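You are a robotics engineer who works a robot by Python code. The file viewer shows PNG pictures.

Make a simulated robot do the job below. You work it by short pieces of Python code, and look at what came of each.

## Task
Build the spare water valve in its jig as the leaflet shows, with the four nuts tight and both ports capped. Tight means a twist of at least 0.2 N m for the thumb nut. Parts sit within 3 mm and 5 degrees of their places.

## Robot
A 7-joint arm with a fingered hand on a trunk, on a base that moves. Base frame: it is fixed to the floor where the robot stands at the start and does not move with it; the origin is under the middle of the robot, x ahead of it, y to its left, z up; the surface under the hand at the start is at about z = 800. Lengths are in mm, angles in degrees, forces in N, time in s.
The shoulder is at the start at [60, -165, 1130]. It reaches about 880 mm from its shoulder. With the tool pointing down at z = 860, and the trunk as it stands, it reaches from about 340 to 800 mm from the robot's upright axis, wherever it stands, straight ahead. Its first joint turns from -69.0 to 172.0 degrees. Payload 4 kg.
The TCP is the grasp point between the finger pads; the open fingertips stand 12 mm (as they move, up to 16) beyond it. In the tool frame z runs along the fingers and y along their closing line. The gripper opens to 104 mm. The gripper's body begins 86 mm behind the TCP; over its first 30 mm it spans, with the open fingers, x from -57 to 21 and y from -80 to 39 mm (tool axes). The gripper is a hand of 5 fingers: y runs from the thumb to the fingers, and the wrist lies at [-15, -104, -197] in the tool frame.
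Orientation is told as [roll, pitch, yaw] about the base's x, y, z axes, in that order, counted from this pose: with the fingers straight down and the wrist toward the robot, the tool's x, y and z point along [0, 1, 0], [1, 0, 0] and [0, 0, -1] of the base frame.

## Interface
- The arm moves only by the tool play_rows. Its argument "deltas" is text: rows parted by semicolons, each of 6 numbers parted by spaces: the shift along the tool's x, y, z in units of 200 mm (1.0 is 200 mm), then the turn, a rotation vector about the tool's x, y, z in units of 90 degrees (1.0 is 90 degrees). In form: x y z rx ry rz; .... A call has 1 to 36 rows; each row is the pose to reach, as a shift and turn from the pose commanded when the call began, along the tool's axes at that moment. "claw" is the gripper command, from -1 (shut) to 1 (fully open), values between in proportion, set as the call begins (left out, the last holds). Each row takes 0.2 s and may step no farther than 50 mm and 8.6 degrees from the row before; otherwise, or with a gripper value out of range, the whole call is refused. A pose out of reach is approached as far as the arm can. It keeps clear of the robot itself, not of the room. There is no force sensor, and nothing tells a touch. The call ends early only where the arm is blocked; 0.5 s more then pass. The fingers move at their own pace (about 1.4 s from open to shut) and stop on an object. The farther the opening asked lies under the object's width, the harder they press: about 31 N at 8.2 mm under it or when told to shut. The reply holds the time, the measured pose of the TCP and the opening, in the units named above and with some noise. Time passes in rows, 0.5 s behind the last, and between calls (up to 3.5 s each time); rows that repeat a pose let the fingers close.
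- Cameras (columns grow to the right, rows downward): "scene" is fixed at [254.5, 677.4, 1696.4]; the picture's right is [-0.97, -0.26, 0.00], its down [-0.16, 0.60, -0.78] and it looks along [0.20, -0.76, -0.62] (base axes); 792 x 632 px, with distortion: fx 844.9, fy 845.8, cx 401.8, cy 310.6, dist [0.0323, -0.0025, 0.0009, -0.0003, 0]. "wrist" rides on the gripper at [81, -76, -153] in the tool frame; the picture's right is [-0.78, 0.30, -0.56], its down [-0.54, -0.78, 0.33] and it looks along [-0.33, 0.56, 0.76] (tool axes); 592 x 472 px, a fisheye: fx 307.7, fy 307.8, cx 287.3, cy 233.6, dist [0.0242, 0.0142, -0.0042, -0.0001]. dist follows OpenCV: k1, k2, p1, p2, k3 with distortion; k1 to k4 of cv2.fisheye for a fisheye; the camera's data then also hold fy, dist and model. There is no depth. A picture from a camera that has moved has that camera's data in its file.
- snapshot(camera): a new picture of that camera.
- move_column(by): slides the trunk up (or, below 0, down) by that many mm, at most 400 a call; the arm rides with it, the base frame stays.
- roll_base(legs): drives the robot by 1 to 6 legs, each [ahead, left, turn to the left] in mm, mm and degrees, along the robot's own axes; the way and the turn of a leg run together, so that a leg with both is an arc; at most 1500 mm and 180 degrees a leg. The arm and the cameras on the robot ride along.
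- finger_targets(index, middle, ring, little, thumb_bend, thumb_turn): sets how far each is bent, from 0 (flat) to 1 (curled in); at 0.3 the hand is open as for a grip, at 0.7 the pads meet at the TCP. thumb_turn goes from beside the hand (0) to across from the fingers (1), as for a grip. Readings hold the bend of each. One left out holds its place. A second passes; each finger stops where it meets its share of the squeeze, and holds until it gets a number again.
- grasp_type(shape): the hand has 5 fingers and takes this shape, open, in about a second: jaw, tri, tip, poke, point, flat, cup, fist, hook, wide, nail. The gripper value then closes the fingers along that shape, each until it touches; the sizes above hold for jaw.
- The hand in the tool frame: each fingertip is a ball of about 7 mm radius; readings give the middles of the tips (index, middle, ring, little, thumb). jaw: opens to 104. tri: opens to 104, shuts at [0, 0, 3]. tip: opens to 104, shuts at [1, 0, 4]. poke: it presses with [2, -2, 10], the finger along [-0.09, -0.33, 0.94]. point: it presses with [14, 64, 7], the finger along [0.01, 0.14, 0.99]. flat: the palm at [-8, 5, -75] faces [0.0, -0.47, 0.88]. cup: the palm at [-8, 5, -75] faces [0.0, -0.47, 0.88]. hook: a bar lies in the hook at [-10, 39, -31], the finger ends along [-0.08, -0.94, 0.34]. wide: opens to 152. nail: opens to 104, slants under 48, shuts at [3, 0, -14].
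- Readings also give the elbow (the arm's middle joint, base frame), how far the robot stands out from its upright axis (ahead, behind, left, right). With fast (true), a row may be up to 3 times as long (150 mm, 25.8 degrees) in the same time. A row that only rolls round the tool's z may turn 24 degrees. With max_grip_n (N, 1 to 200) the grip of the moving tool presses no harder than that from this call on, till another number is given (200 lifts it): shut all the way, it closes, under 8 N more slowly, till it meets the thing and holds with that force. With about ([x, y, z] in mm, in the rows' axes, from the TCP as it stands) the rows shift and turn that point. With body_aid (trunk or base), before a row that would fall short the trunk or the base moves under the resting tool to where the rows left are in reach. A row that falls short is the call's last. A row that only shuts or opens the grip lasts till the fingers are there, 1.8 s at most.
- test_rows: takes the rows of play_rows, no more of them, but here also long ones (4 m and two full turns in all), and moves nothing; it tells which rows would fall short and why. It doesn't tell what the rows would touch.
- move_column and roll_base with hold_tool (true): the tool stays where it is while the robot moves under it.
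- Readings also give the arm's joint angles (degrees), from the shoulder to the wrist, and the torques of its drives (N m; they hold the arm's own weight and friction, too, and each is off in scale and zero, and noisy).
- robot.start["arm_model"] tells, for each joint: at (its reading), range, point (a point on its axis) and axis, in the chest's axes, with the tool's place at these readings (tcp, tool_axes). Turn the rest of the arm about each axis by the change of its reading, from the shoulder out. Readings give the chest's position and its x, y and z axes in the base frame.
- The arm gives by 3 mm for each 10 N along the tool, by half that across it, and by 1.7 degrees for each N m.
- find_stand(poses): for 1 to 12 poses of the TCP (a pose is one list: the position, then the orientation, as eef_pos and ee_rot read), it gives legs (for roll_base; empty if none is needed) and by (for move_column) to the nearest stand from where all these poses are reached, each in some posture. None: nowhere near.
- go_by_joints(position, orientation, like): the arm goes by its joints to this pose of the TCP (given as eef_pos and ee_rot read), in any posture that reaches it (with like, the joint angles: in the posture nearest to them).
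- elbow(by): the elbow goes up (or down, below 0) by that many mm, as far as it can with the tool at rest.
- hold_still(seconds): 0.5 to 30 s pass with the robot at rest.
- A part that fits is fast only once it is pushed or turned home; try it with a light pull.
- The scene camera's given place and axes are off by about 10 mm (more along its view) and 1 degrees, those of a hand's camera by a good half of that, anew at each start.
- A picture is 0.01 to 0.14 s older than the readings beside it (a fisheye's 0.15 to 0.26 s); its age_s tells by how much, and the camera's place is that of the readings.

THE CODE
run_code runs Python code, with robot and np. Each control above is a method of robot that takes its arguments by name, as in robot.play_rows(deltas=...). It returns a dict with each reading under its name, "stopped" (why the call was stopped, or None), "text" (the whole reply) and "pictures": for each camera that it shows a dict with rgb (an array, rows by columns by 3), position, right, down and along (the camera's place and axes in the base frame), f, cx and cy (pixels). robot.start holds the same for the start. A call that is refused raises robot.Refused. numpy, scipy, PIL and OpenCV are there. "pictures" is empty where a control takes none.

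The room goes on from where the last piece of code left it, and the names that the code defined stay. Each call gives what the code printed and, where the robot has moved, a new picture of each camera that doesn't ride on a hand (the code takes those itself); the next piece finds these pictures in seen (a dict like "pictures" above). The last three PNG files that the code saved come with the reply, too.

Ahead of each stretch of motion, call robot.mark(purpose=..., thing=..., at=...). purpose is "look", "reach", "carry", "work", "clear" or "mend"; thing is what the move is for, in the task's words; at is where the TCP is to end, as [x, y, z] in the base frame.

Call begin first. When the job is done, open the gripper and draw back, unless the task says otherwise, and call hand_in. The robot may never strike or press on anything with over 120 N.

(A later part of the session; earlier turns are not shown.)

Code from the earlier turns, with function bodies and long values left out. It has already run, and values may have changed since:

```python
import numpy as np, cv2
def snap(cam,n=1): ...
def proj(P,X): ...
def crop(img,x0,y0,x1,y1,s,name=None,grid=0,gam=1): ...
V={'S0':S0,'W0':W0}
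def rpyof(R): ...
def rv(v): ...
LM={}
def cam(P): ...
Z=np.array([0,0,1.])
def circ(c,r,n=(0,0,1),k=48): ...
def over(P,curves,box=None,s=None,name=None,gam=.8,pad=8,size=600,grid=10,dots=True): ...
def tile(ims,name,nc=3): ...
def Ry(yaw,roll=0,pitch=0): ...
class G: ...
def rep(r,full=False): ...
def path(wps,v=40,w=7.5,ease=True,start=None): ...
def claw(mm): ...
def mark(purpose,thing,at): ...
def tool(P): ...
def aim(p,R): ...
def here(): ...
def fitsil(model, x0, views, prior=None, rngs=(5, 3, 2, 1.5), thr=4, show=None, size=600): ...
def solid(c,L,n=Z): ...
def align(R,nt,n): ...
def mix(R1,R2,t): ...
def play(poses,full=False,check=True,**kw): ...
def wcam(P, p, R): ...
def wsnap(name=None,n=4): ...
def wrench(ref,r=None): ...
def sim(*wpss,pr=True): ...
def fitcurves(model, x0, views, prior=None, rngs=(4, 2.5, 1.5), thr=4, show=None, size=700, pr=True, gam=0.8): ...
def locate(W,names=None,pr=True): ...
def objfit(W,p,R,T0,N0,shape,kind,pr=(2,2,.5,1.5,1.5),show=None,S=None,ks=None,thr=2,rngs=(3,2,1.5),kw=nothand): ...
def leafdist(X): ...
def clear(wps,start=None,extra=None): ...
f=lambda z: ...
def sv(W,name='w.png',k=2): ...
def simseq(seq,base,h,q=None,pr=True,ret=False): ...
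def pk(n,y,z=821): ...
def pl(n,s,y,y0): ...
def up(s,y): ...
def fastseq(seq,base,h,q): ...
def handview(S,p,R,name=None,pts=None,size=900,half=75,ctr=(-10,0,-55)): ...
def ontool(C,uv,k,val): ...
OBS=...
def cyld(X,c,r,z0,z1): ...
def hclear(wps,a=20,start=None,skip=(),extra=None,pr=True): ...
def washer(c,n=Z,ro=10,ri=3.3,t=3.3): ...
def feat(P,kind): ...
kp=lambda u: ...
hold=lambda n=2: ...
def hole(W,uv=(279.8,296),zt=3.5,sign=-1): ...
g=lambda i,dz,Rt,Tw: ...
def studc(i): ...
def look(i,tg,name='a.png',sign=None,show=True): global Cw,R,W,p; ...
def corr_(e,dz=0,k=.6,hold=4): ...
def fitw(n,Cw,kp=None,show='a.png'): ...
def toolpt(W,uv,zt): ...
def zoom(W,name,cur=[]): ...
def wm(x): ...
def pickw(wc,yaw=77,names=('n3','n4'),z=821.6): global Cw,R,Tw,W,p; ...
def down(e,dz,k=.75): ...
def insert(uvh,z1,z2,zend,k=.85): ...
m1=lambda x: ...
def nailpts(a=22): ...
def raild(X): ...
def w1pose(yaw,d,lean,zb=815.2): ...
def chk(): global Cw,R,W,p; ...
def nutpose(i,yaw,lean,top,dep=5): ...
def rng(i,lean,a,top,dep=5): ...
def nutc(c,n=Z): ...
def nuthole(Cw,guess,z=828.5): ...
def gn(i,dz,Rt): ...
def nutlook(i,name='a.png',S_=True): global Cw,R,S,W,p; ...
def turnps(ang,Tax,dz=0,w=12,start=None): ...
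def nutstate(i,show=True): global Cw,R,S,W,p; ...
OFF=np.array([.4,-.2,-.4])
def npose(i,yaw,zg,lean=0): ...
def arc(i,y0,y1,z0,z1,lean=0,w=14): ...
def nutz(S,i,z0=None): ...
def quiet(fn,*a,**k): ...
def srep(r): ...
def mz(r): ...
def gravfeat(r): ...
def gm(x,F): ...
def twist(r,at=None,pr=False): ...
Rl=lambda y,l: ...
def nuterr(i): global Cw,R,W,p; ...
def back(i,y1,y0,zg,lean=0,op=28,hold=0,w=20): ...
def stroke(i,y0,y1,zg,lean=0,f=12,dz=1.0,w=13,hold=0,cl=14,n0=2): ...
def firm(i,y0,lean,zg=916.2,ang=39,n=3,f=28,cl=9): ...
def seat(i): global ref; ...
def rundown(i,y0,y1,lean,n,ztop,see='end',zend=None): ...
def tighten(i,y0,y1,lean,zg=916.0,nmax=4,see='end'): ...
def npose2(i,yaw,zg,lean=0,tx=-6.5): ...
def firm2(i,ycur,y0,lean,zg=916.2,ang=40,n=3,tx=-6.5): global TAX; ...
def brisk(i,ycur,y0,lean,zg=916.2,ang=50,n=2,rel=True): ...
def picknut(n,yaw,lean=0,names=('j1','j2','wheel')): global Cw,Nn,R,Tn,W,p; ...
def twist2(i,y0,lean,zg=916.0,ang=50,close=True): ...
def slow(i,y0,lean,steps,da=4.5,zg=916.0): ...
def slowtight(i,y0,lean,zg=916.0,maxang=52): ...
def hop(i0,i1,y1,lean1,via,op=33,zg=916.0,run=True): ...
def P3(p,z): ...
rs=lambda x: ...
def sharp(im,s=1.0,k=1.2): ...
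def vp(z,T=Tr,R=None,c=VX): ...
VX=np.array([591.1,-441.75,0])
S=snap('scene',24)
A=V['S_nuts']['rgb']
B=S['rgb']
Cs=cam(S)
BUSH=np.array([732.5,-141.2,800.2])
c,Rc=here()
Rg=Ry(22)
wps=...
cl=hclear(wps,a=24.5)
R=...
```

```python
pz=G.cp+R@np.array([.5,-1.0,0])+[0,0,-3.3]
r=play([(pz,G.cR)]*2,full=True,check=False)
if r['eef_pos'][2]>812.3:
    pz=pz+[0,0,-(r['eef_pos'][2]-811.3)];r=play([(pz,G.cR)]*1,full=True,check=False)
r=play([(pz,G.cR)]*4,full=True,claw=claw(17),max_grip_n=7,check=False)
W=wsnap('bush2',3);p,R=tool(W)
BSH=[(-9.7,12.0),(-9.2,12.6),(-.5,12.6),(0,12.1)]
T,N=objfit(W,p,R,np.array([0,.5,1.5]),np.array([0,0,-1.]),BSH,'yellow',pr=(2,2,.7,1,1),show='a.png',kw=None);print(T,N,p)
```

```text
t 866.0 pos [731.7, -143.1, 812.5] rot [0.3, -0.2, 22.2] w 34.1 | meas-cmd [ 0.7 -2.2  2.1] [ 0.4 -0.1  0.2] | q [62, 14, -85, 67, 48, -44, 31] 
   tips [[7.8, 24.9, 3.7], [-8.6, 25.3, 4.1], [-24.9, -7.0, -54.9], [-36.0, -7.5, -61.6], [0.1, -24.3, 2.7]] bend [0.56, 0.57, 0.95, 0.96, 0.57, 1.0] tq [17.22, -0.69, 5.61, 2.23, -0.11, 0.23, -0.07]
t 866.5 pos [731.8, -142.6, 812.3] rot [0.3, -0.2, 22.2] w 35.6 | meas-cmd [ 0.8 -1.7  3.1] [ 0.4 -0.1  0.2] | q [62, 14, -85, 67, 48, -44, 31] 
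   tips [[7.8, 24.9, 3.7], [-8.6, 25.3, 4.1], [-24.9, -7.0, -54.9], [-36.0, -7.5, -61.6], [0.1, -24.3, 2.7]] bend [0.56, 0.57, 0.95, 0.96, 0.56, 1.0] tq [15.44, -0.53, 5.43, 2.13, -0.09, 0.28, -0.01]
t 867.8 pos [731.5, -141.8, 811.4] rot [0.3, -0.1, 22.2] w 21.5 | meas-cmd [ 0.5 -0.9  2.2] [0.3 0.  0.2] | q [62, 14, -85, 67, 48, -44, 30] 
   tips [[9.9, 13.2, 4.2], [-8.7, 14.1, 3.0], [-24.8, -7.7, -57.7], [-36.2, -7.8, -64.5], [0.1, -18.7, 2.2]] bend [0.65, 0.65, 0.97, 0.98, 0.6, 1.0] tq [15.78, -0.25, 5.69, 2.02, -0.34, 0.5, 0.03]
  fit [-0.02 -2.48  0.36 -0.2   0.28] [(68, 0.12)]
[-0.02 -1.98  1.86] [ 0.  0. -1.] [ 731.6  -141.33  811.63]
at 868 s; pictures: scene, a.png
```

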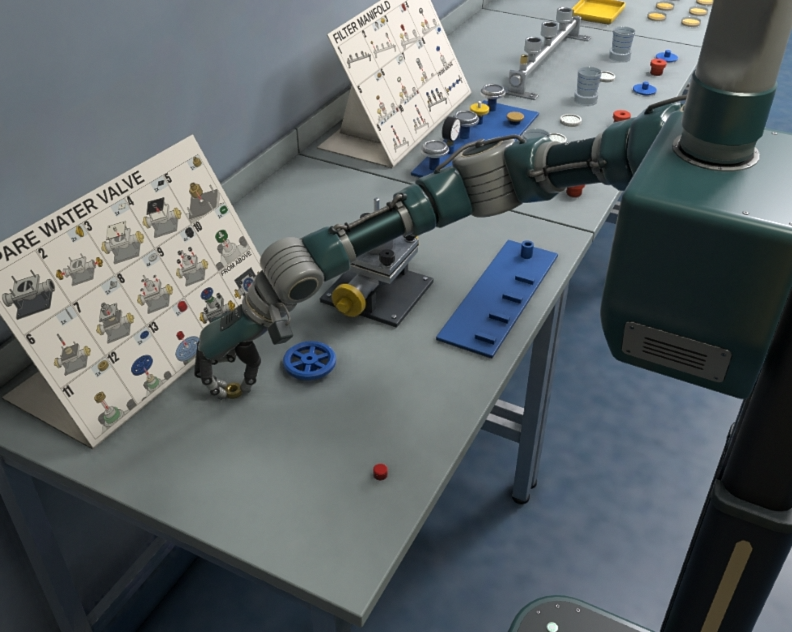

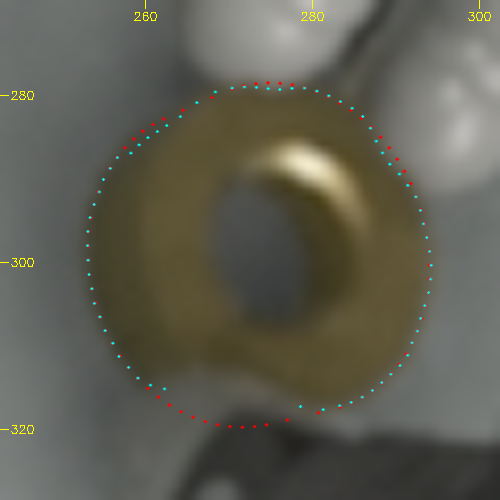

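```python
mark('carry','brass bush',P3(VX,966))
c0=G.cp.copy()
r=play([(c0+[0,0,d],G.cR) for d in (4,9,14,14,14,14)],full=True,check=False)
W=wsnap('bush3',3);p,R=tool(W)
T,N=objfit(W,p,R,np.array([0,-1,2.]),np.array([0,0,-1.]),BSH,'yellow',pr=(2,2,1.5,4,4),show='a.png',kw=None);print(T,N,p)
S=snap('scene',6);crop(sharp(S['rgb']),195,355,265,415,14,'b.png',gam=.7);
```

```text
t 869.3 pos [731.2, -141.3, 822.7] rot [0.3, -0.2, 22.2] w 19.5 | meas-cmd [ 0.2 -0.4 -0.5] [ 0.4 -0.1  0.2] | q [64, 14, -86, 69, 48, -45, 32] 
   tips [[8.9, 14.4, 3.1], [-8.7, 14.1, 3.0], [-24.4, -5.1, -64.8], [-36.5, -4.9, -70.6], [0.1, -20.0, 3.2]] bend [0.64, 0.65, 1.0, 1.0, 0.62, 1.0] tq [18.85, -0.87, 6.99, 3.02, -0.31, 0.65, -0.02]
  fit [ 0.12 -0.69  0.07 -1.44  1.58] [(56, 0.11)]
[ 0.12 -1.69  2.07] [ 0.03  0.03 -1.  ] [ 731.25 -142.43  822.82]
at 869 s; pictures: scene, a.png, b.png
```

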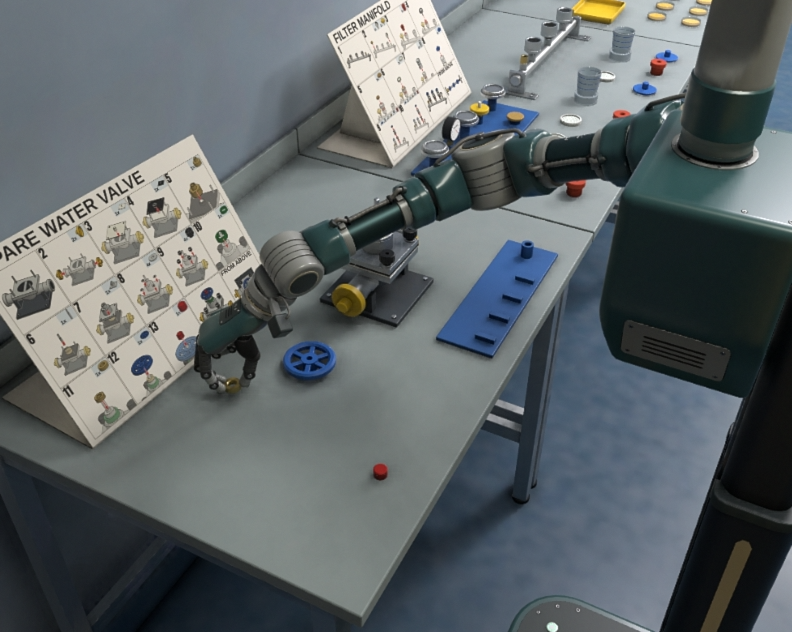

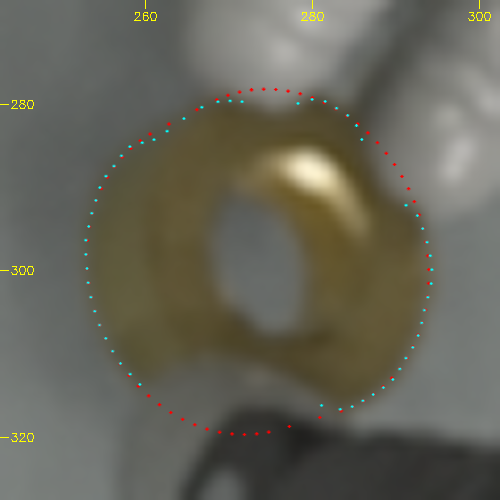

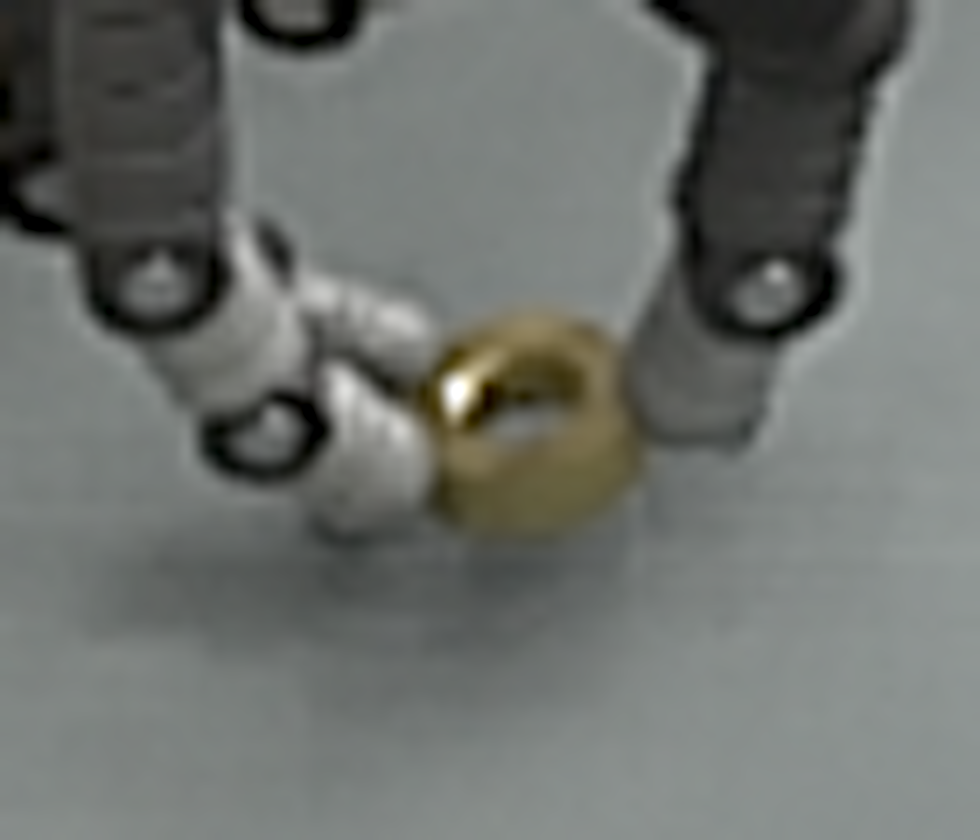

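```python
r=robot.hold_still(seconds=2);G.r=r;rep(r,True)
W=wsnap('bush4',4);p,R=tool(W)
T,N=objfit(W,p,R,np.array([0,-1,2.]),np.array([0,0,-1.]),BSH,'yellow',pr=(2,2,1.5,4,4),kw=None);print(T,N,p)
a=V['bush3']['rgb'];b_=W['rgb']
tile([crop(a,245,265,305,325,10,gam=.6),crop(b_,245,265,305,325,10,gam=.6),crop(np.clip(128+4*(b_-a),0,255),245,265,305,325,10)],'a.png')
```

```text
t 871.3 pos [731.2, -141.1, 822.7] rot [0.3, -0.2, 22.2] w 19.8 | meas-cmd [ 0.2 -0.2 -0.5] [ 0.4 -0.1  0.2] | q [64, 14, -86, 69, 48, -45, 32] 
   tips [[8.7, 14.2, 4.3], [-8.7, 14.1, 3.0], [-24.9, -4.4, -65.9], [-37.1, -5.4, -70.8], [0.1, -20.0, 3.2]] bend [0.65, 0.66, 1.0, 1.0, 0.62, 1.0] tq [18.82, -0.4, 7.33, 3.06, -0.25, 0.6, 0.0]
  fit [ 0.07 -0.7   0.12 -1.9   0.42] [(55, 0.15)]
[ 0.07 -1.7   2.12] [ 0.03  0.01 -1.  ] [ 731.26 -142.25  822.82]
at 871 s; pictures: scene, a.png
```

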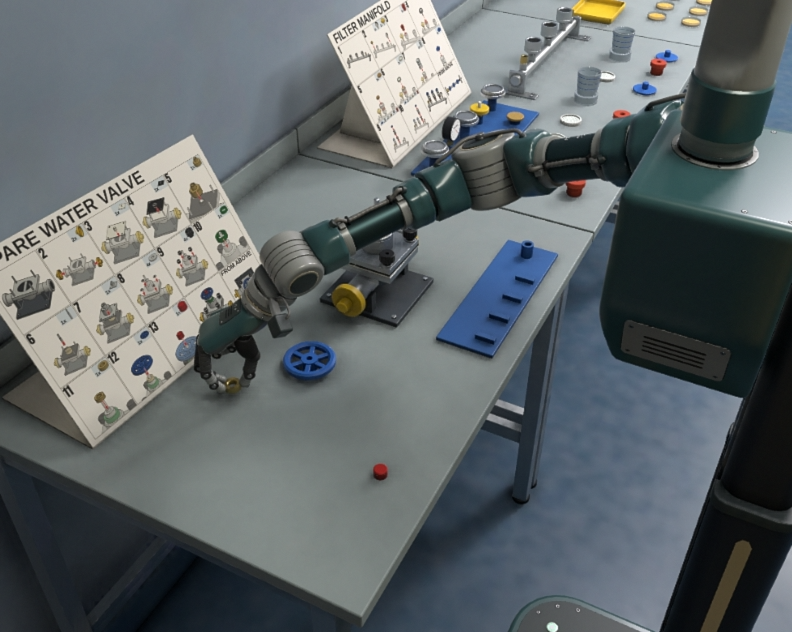

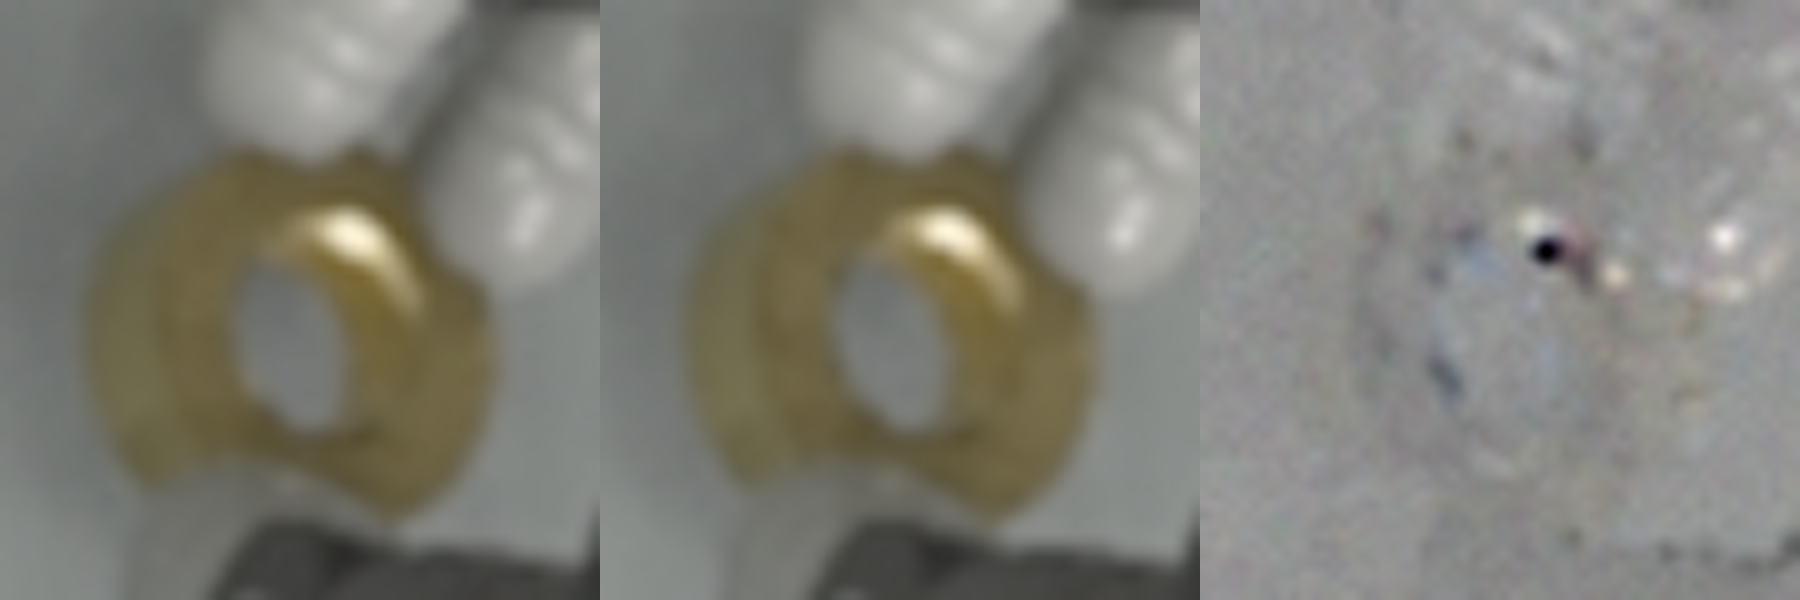

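```python
G.op=np.array([.45,-1.2,-.2]);G.oR=np.eye(3)
SP=np.array([590.8,-441.85,0])
Tb=T-9.7*N;Rv=Ry(4)@rv([0,0,0]);Rv=mix(Rv,align(Rv,N,Z),.6)
c,Rc=here()
wps=[(c+[-6,-18,55],Ry(21)),(P3((660,-300),990),Ry(12)),(vp(1008,Tb,c=SP)+[6,16,0],Rv),(vp(1005,Tb,c=SP),Rv)]
ex=np.vstack([circ([0,-1.7,z],r) for z in(2,12) for r in (6.2,12.6)])
cl=hclear(wps,a=15,extra=ex);clear(wps);sim(wps)
if cl[0]>3:
    ps=path([aim(*w) for w in wps],v=36,w=6);fin=path([aim(vp(992,Tb,c=SP),Rv)],v=6,start=ps[-1],ease=False)
    r=play(ps+fin+fin[-1:]*3,full=True)
    W=wsnap('bush5',6);p,R=locate(W,['j1','j2','j4','wheel']);S=snap('scene',8)
    T,N=objfit(W,p,R,T,N,BSH,'yellow',pr=(1,1,1,3,3),show='a.png',kw=None,S=S);print(T,N)
    print('bush bottom',p+R@(T-9.7*N),R@N)
    Cw=wcam(W,p,R);cur=[circ(P3(VX,954),14),circ(P3(VX,959.5),5.5,k=24),circ(P3(SP,988.6),4,k=24),circ(p+R@(T-9.7*N),6.2,R@N,k=24)]
    tile([over(Cw,cur,size=800,gam=.6),over(cam(S),cur,size=800,gam=.7)],'b.png')
```

```text
clearance [(np.float64(15.8), 'sp2', 'part', [593, -442, 1017]), (np.float64(44.7), 'sp', 'part', [593, -442, 1017]), (np.float64(49.3), 'neck', 'th', [593, -442, 1017])]
leaflet clearance [265.0, 294.0, 83.0, 121.0, 149.0, 62.0, 65.0, 254.0, 225.0]
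  0      [74, 68, -75, 109, 68, -58, 30] margin j4 35  elbz 1111 sp 175 elb [199, -605, 1206]
t 875.3 pos [592.3, -442.1, 1002.1] rot [1.1, -0.2, 4.4] w 18.6 | meas-cmd [ 0.2 -1.6 -1.9] [-0.   0.   0.4] | q [71, 67, -73, 109, 66, -58, 30] 
   tips [[9.1, 15.5, 3.8], [-8.1, 14.1, 3.3], [-26.3, -3.4, -65.1], [-37.6, -6.1, -69.9], [0.1, -20.0, 3.2]] bend [0.64, 0.65, 1.0, 1.0, 0.61, 1.0] tq [12.78, 5.14, 8.6, 1.48, -0.31, 0.61, 0.0]
  locate ['j1', 'j2', 'j4', 'wheel'] [ 0.29  0.2   0.09  0.02 -0.02 -0.04] res 0.37
  fit [0.3  0.03 0.11 1.09 1.8 ] [(57, 0.2), (73, 0.35)]
[ 0.36 -1.67  2.23] [ 0.01  0.04 -1.  ]
bush bottom [ 590.91 -441.55  990.82] [ 0.04 -0.    1.  ]
at 875 s; pictures: scene, a.png, b.png
```

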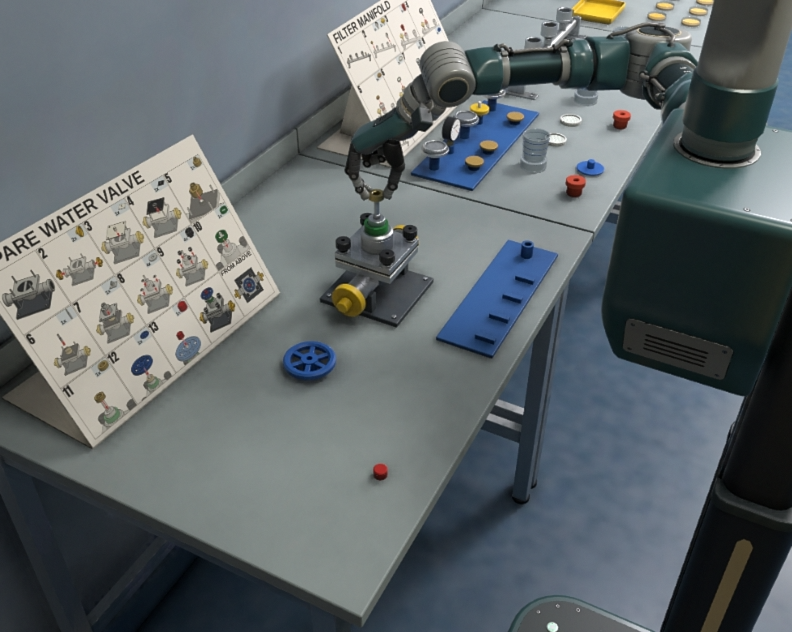

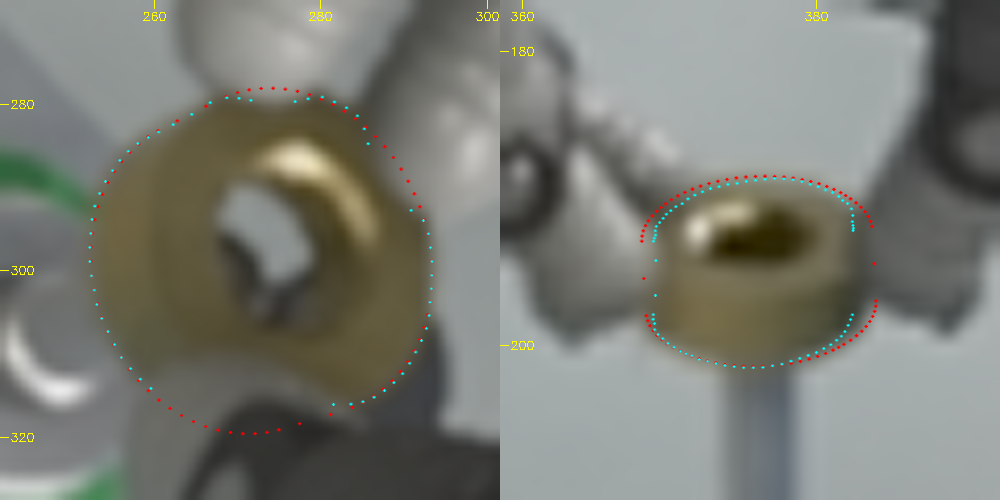

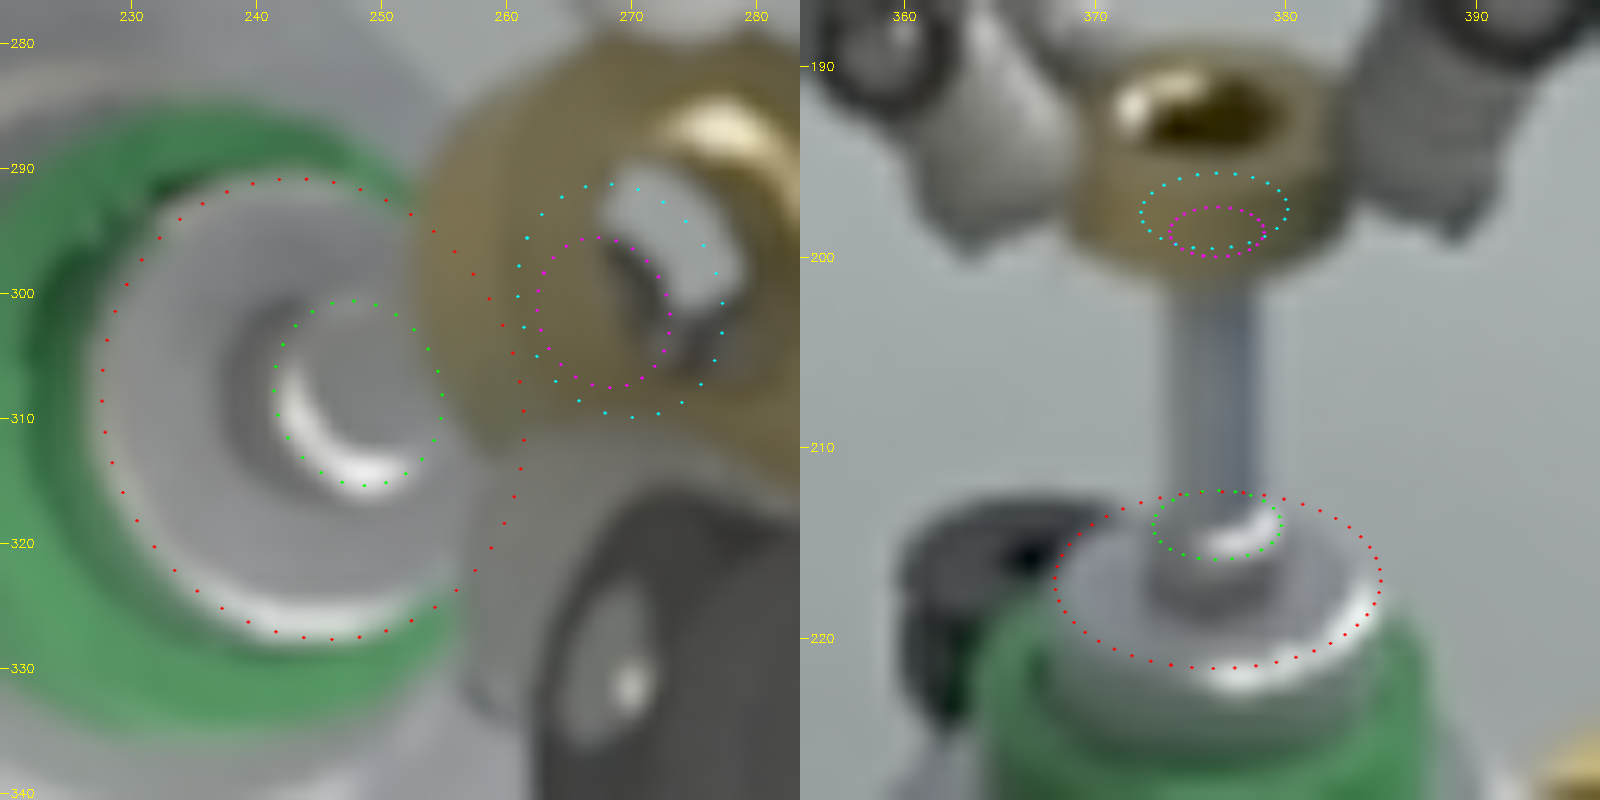

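```python
ref=dict(G.r);c0=G.cp+[.1,-.15,0]
r=play([(c0+[0,0,-d],G.cR) for d in (2.5,6,11,17,23,27.5,30.5,33,35,36.5,37.3,37.3,37.3)],full=True,check=False)
W=wsnap('bush6',6);p,R=locate(W,['j1','j2','j4','wheel']);S=snap('scene',8)
T,N=objfit(W,p,R,T,N,BSH,'yellow',pr=(1,1,2,3,3),show='a.png',kw=None,S=S);print(T,N)
print('bush bottom',p+R@(T-9.7*N),R@N,wrench(ref))
crop(sharp(S['rgb']),350,195,404,240,18,'b.png',gam=.8,grid=5);
```

```text
t 878.4 pos [592.2, -442.3, 965.1] rot [1.1, -0.2, 4.4] w 18.8 | meas-cmd [ 0.  -1.6 -1.6] [-0.   0.   0.4] | q [70, 67, -78, 108, 63, -53, 32] 
   tips [[9.1, 14.5, 3.9], [-9.4, 12.8, 2.7], [-24.4, -4.4, -65.5], [-37.6, -6.1, -69.9], [-0.3, -20.2, 3.1]] bend [0.64, 0.66, 1.0, 1.0, 0.61, 1.0] tq [12.65, 4.42, 8.34, 1.13, -0.36, 0.53, -0.03]
  locate ['j1', 'j2', 'j4', 'wheel'] [ 0.52 -0.08  0.13  0.01 -0.03 -0.03] res 0.30
  fit [ 0.08 -0.3  -0.4  -3.12 -0.27] [(53, 0.16), (64, 0.51)]
[ 0.45 -1.97  1.84] [ 0.07  0.03 -1.  ]
bush bottom [ 590.19 -442.47  954.15] [0.03 0.05 1.  ] (array([ 0.6, -0.1, -1.1]), array([-0.02,  0.02,  0.01]))
at 878 s; pictures: scene, a.png, b.png
```

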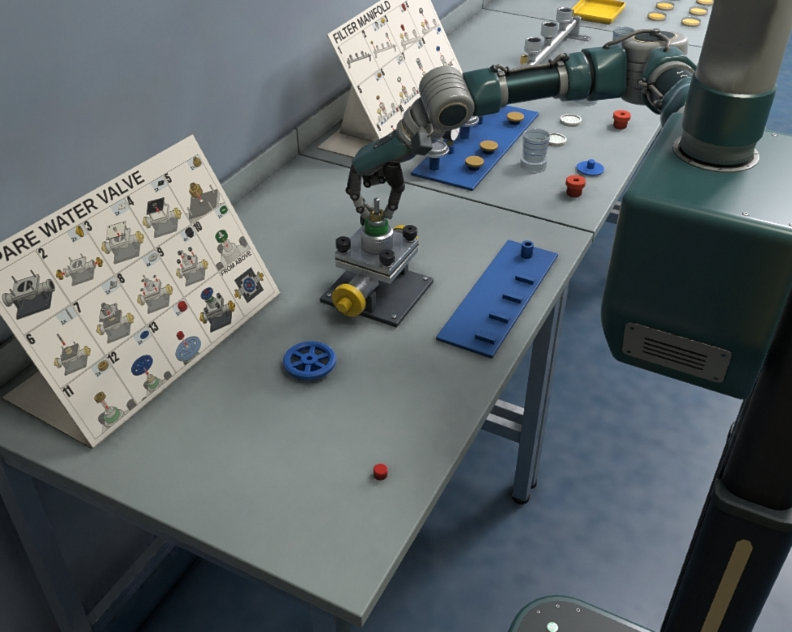

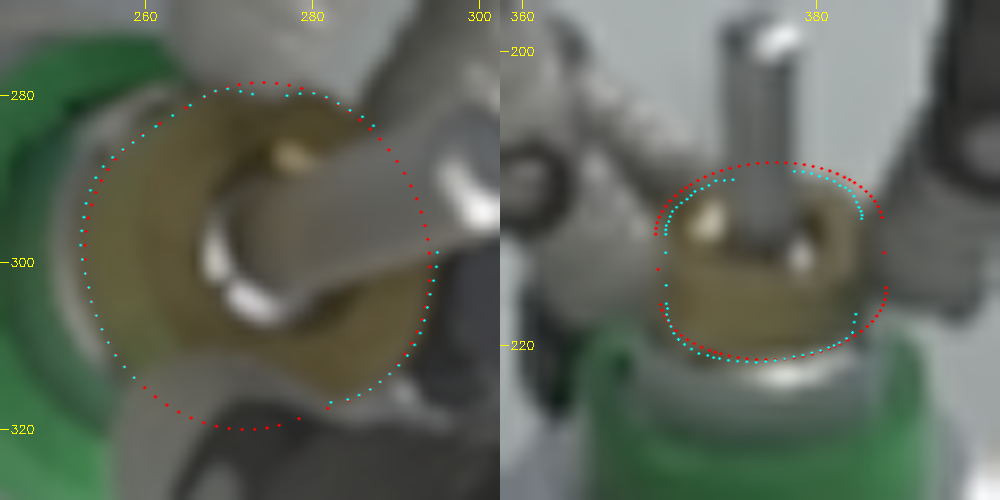

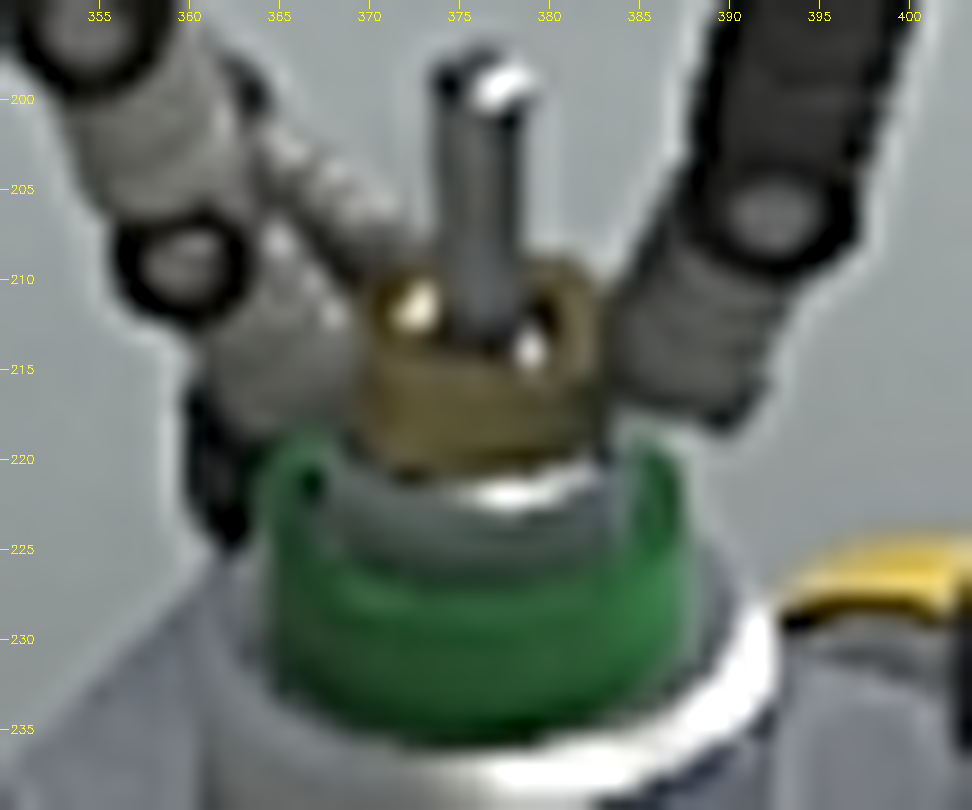

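```python
def torus(c,Rm,rt,n=Z,sq=1): return solid(c,[(rt*sq*np.sin(t),Rm+rt*np.cos(t)) for t in np.linspace(-np.pi/2,np.pi/2,9)],n)
Ws={k:wcam(V[k],*locate(V[k],['j1','j2','j4','wheel'],pr=False)) for k in('ring5','ring9','bush5','bush6')}
vs=[(Ws[k],'blue',1,None) for k in('ring9','bush5')]+[(cam('S_ring'),'blue',1,None)]
x=fitsil(lambda x:[torus(x[:3],x[3],x[4])],[638.7,-229,812.5,37,5],vs,show='a.png',size=600,rngs=(3,2,1.5))
W8=snap('wrist',12)
u=proj(Ws['bush6'],LM['wheel'])[0];x0,y0=int(u[0]-45),int(u[1]-45)
tile([crop(sharp(W8['rgb']),max(x0,0),y0,max(x0,0)+90,y0+90,10,gam=.6),crop(sharp(V['S_ring']['rgb']),277,328,343,394,900/66,gam=.6)],'b.png')
```

```text
fit [ 638.47 -229.25  813.85   32.93    7.97] [(79, 0.1), (78, 0.13), (80, 0.1)]
at 878 s; pictures: a.png, b.png
```

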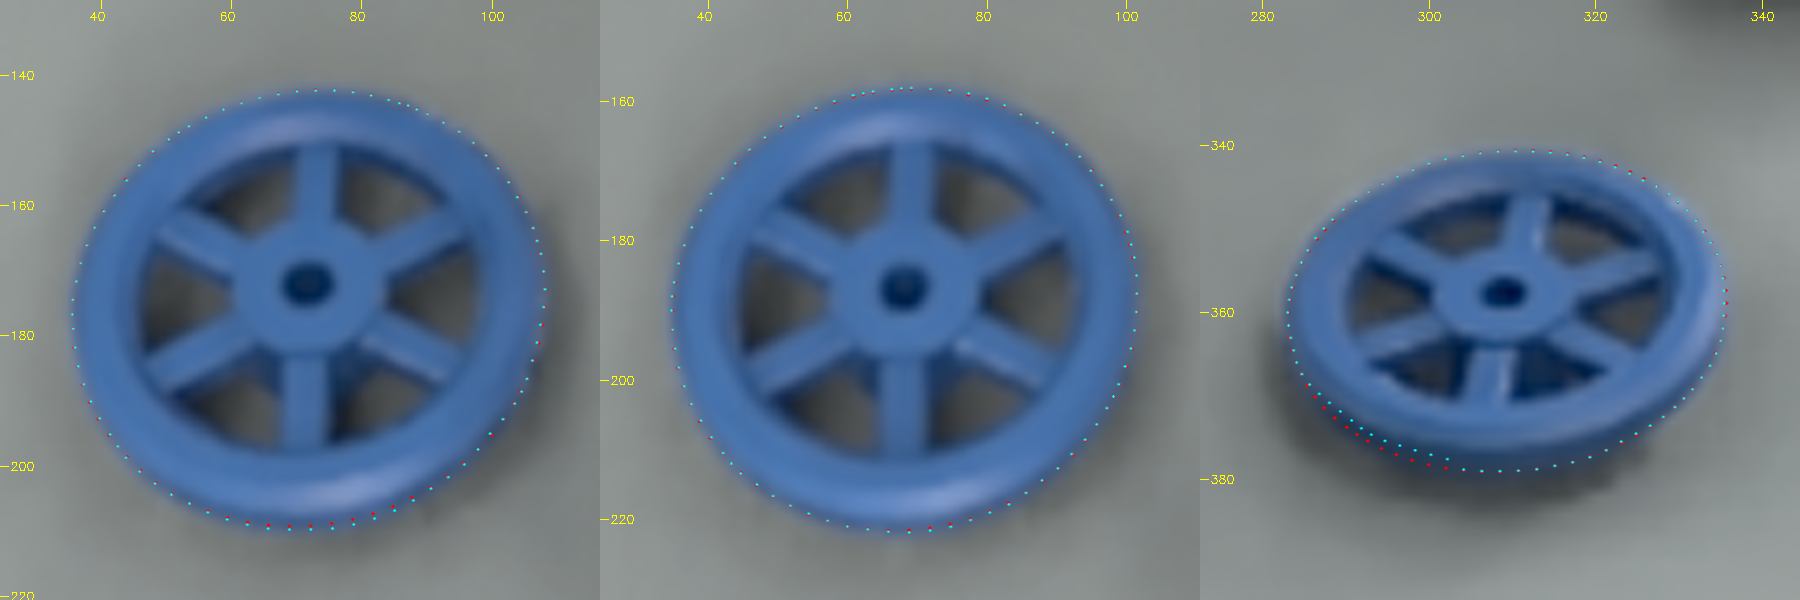

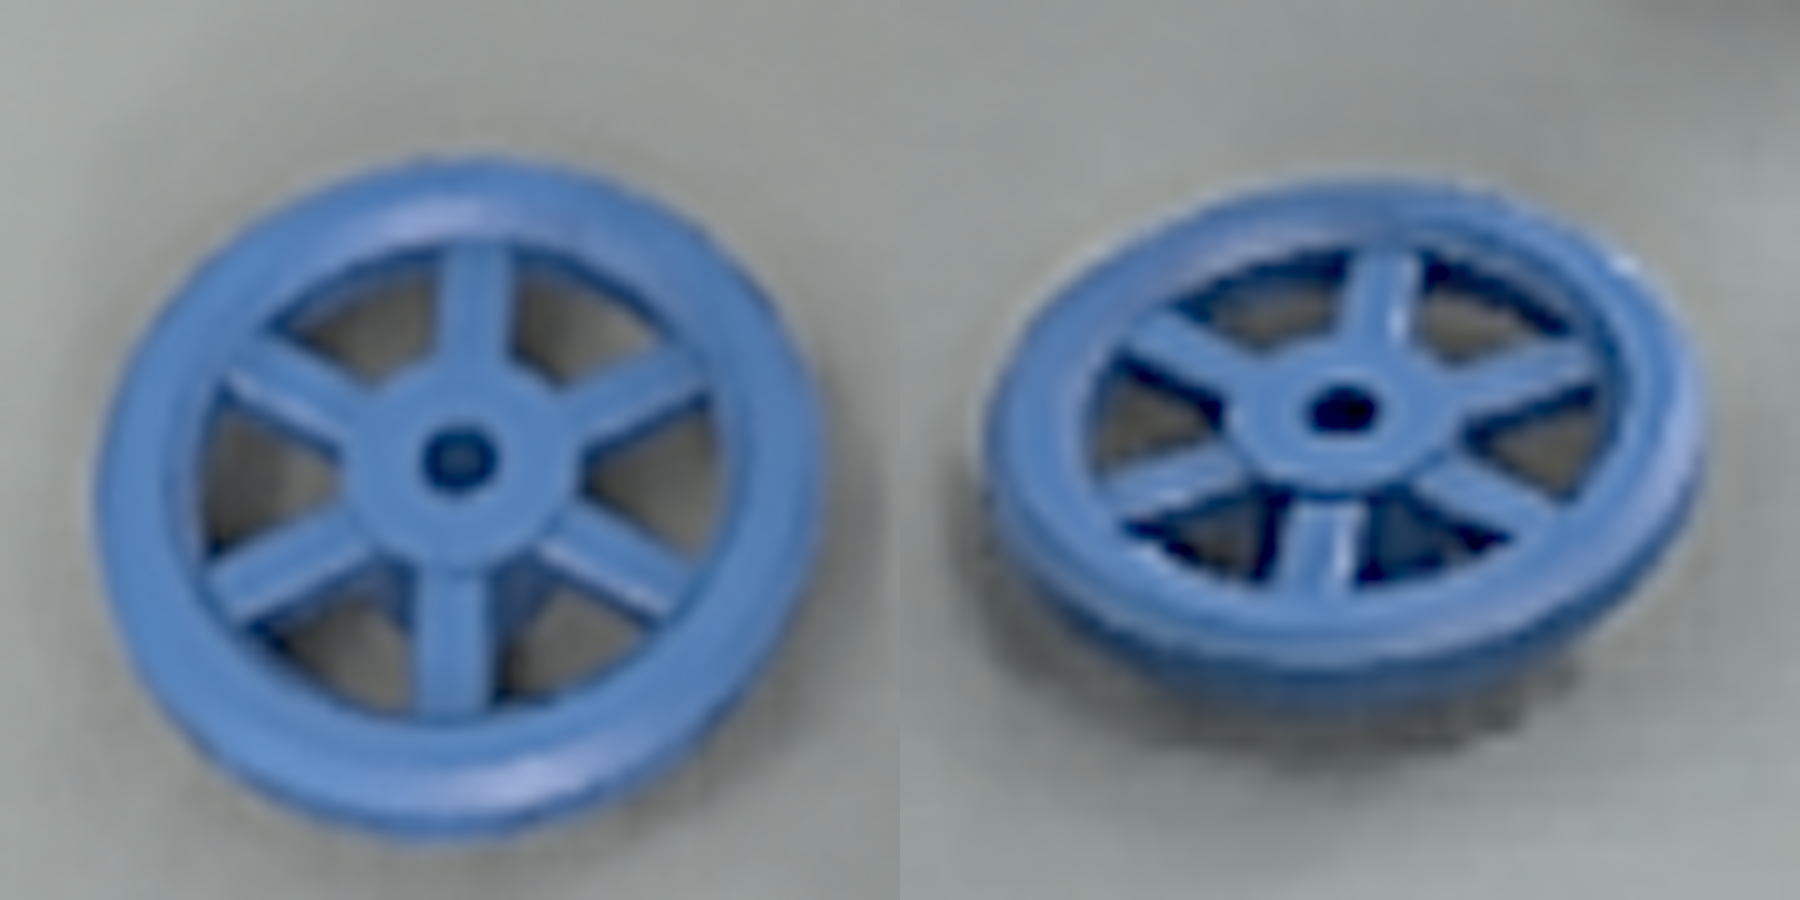

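```python
WH=np.array([638.55,-229.15,0]);OBS['bush']=(VX[:2],12.6,954,964)
mark('clear','brass bush',G.cp+[0,0,10])
c0=G.cp.copy()
r=play([(c0+[0,0,d],G.cR) for d in (0,0,3,10)],check=False,claw=claw(34),max_grip_n=20)
G.op=np.array([.8,-1.3,0]);G.oR=np.eye(3)
c,Rc=here();Rg=Ry(8)
wps=[(c+[0,6,14],Rc),(P3((598,-395),990),Ry(5)),(P3((630,-265),915),Rg),(P3(WH,860),Rg),(P3(WH,840),Rg)]
cl=hclear(wps,a=30);cl2=hclear(wps,a=54);clear(wps+[(P3(WH,815),Rg)]);sim(wps+[(P3(WH,815),Rg)])
if min(cl[0],cl2[0])>3:
    mark('reach','blue handwheel',P3(WH,816))
    ps=path([aim(*w) for w in wps],v=36,w=6);fin=path([aim(P3(WH,816.5),Rg)],v=10,start=ps[-1],ease=False)
    r=play(ps+fin+fin[-1:]*2,full=True,claw=claw(95),max_grip_n=20)
    W=wsnap('wh1',6);p,R=tool(W);print(p,rpyof(R));sv(W,'w.png',2)
    S=snap('scene',10);crop(sharp(S['rgb']),350,195,404,240,18,'b.png',gam=.8,grid=5)
    x=fitsil(lambda x:[torus([x[0],x[1],813.85],32.93,7.97)],WH[:2],[(cam('wh1'),'blue',1,None)],show='a.png');print('wheel in tool',R.T@(np.r_[x,813.85]-p))
```

```text
t 880.5 pos [590.6, -442.4, 975.1] rot [1.1, -0.3, 4.4] w 33.3 | meas-cmd [-1.6 -1.7 -1.6] [-0.  -0.1  0.4] | q [71, 67, -78, 109, 64, -54, 32] 
  clearance [(np.float64(16.9), 'bush', 'th', [593, -439, 984]), (np.float64(19.2), 'sp2', 'th', [593, -439, 984]), (np.float64(22.1), 'neck', 'th', [593, -439, 984])]
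  clearance [(np.float64(30.6), 'sp2', 'rg', [593, -439, 984]), (np.float64(37.6), 'bush', 'th', [593, -439, 984]), (np.float64(38.8), 'NLn', 'th', [609, -350, 964])]
leaflet clearance [303.0, 331.0, 118.0, 156.0, 206.0, 109.0, 115.0, 313.0, 271.0]
  0      [58, 34, -86, 96, 31, -55, 57] margin j4 32  elbz 1083 sp 167 elb [332, -495, 1083]
t 883.5 pos [636.8, -229.0, 814.5] rot [0.3, -0.2, 8.0] w 96.3 | meas-cmd [-1.  -1.2 -2. ] [ 0.3 -0.2  0. ] | q [57, 34, -85, 96, 30, -55, 57] 
   tips [[9.0, 54.0, 4.1], [-9.0, 55.1, 4.2], [-24.8, -7.7, -55.9], [-35.9, -7.3, -62.3], [-0.1, -55.4, 3.0]] bend [0.33, 0.33, 0.95, 0.96, 0.33, 0.98] tq [15.28, 2.37, 7.42, 4.11, -0.61, 0.24, 0.01]
[ 637.24 -229.6   814.87] [ 0.34 -0.2   8.01]
  fit [ 637.58 -228.8 ] [(108, 0.23)]
wheel in tool [0.73 0.45 1.03]
at 884 s; pictures: scene, w.png, b.png, a.png
```

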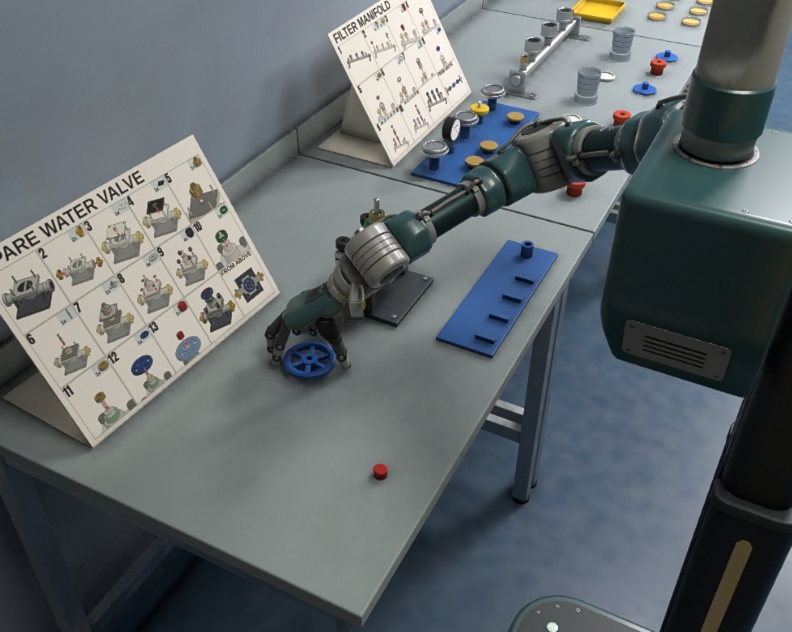

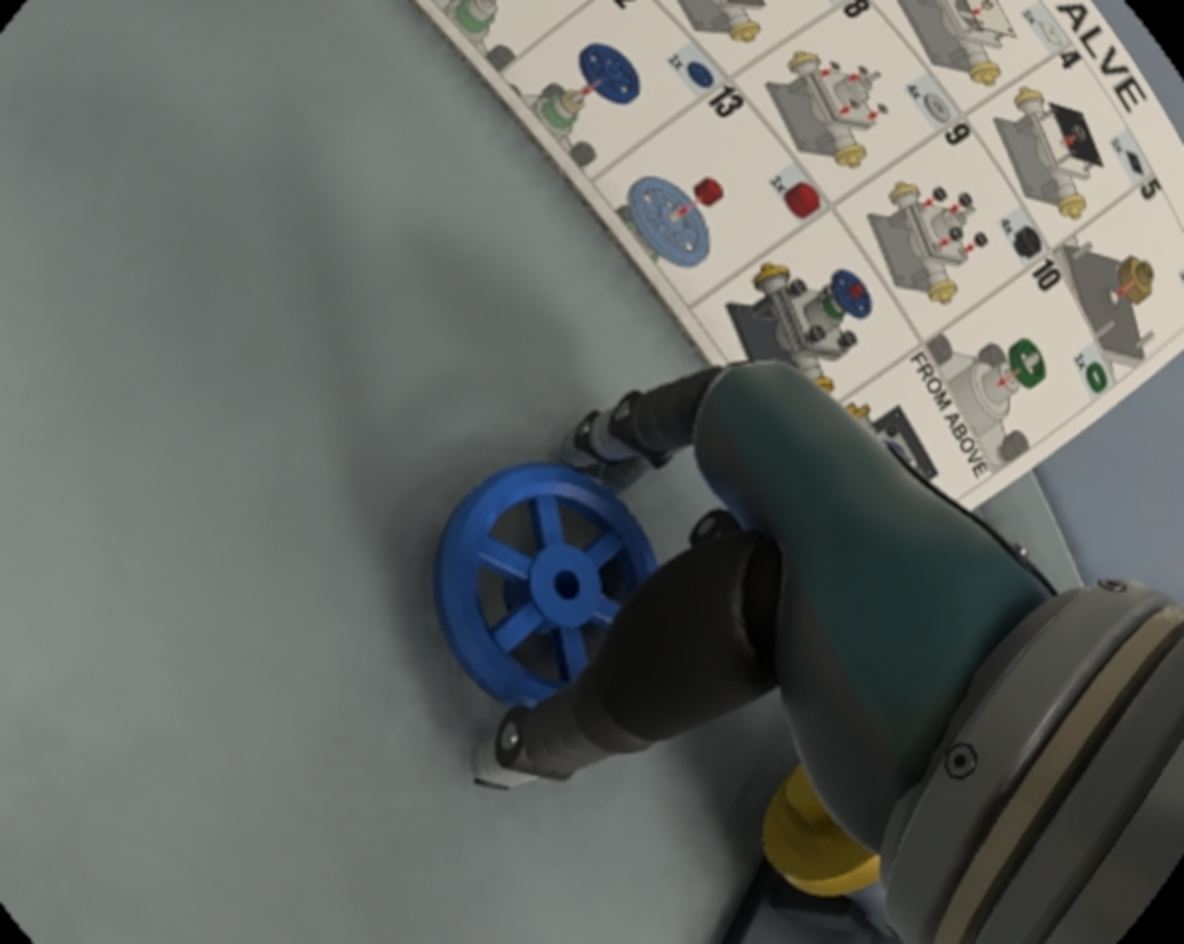

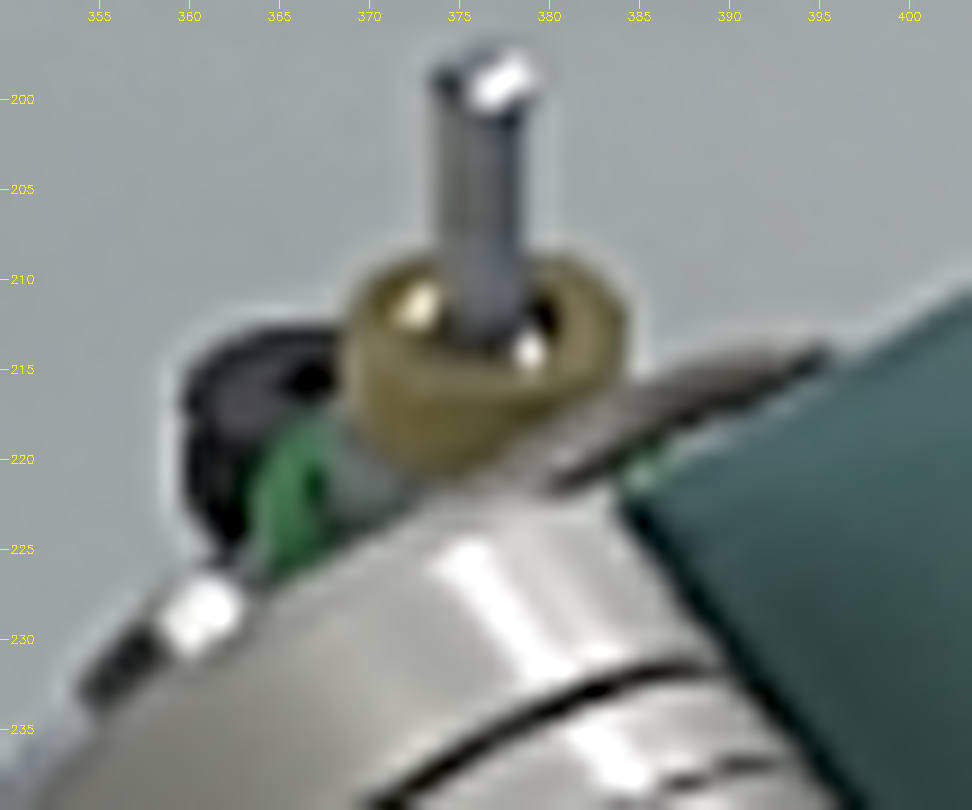

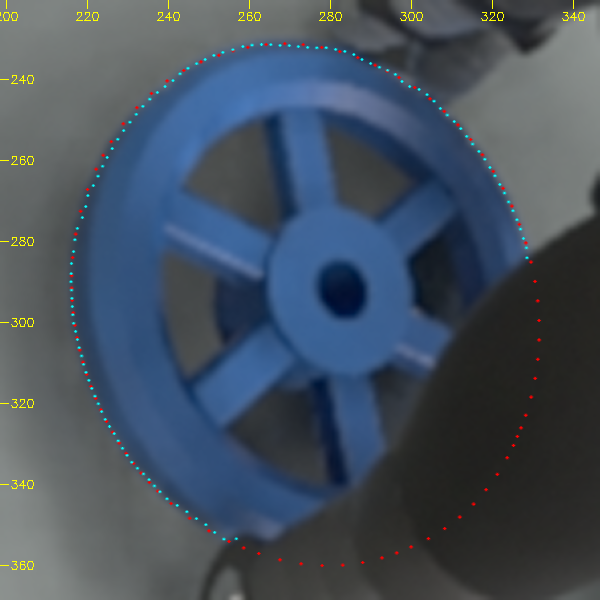

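```python
Cw=cam('wh1');cxy=x.copy()
xh=fitcurves(lambda x:[(circ([x[0],x[1],818],x[2]),0),(circ([x[0],x[1],818],x[3],k=32),0)],[cxy[0],cxy[1],13,4.4],[(Cw,1,None)],show='a.png',rngs=(2,1.5,1.2),thr=2)
def nothumb(u): return ~((u[:,1]>350-(u[:,0]-255)*.55)&(u[:,0]>250)|(u[:,1]>283-(u[:,0]-327)*1.05)&(u[:,0]>290)&(u[:,1]>270))
xr_=fitsil(lambda x:[solid([x[0],x[1],x[2]],[(-x[4],x[3]-2.6),(-x[4]+2.6,x[3]),(x[4]-2.6,x[3]),(x[4],x[3]-2.6)])],[cxy[0],cxy[1],813.5,41,6],[(Cw,'blue',1,nothumb),(Ws['ring9'],'blue',.6,None),(Ws['bush5'],'blue',.6,None),(cam('S_ring'),'blue',.6,None)],show='b.png',size=450,rngs=(3,2,1.5))
over(Cw,[circ([xh[0],xh[1],800.2],xh[2]),circ([xh[0],xh[1],818],xh[2])],name='c.png',gam=.5,size=700);
```

```text
fit [ 638.09 -229.02   12.94    4.54] [(47, 0.17), (33, 0.09)]
  fit [ 638.26 -229.06  813.07   40.39    6.09] [(104, 0.18), (75, 0.21), (74, 0.23), (78, 0.41)]
at 884 s; pictures: a.png, b.png, c.png
```

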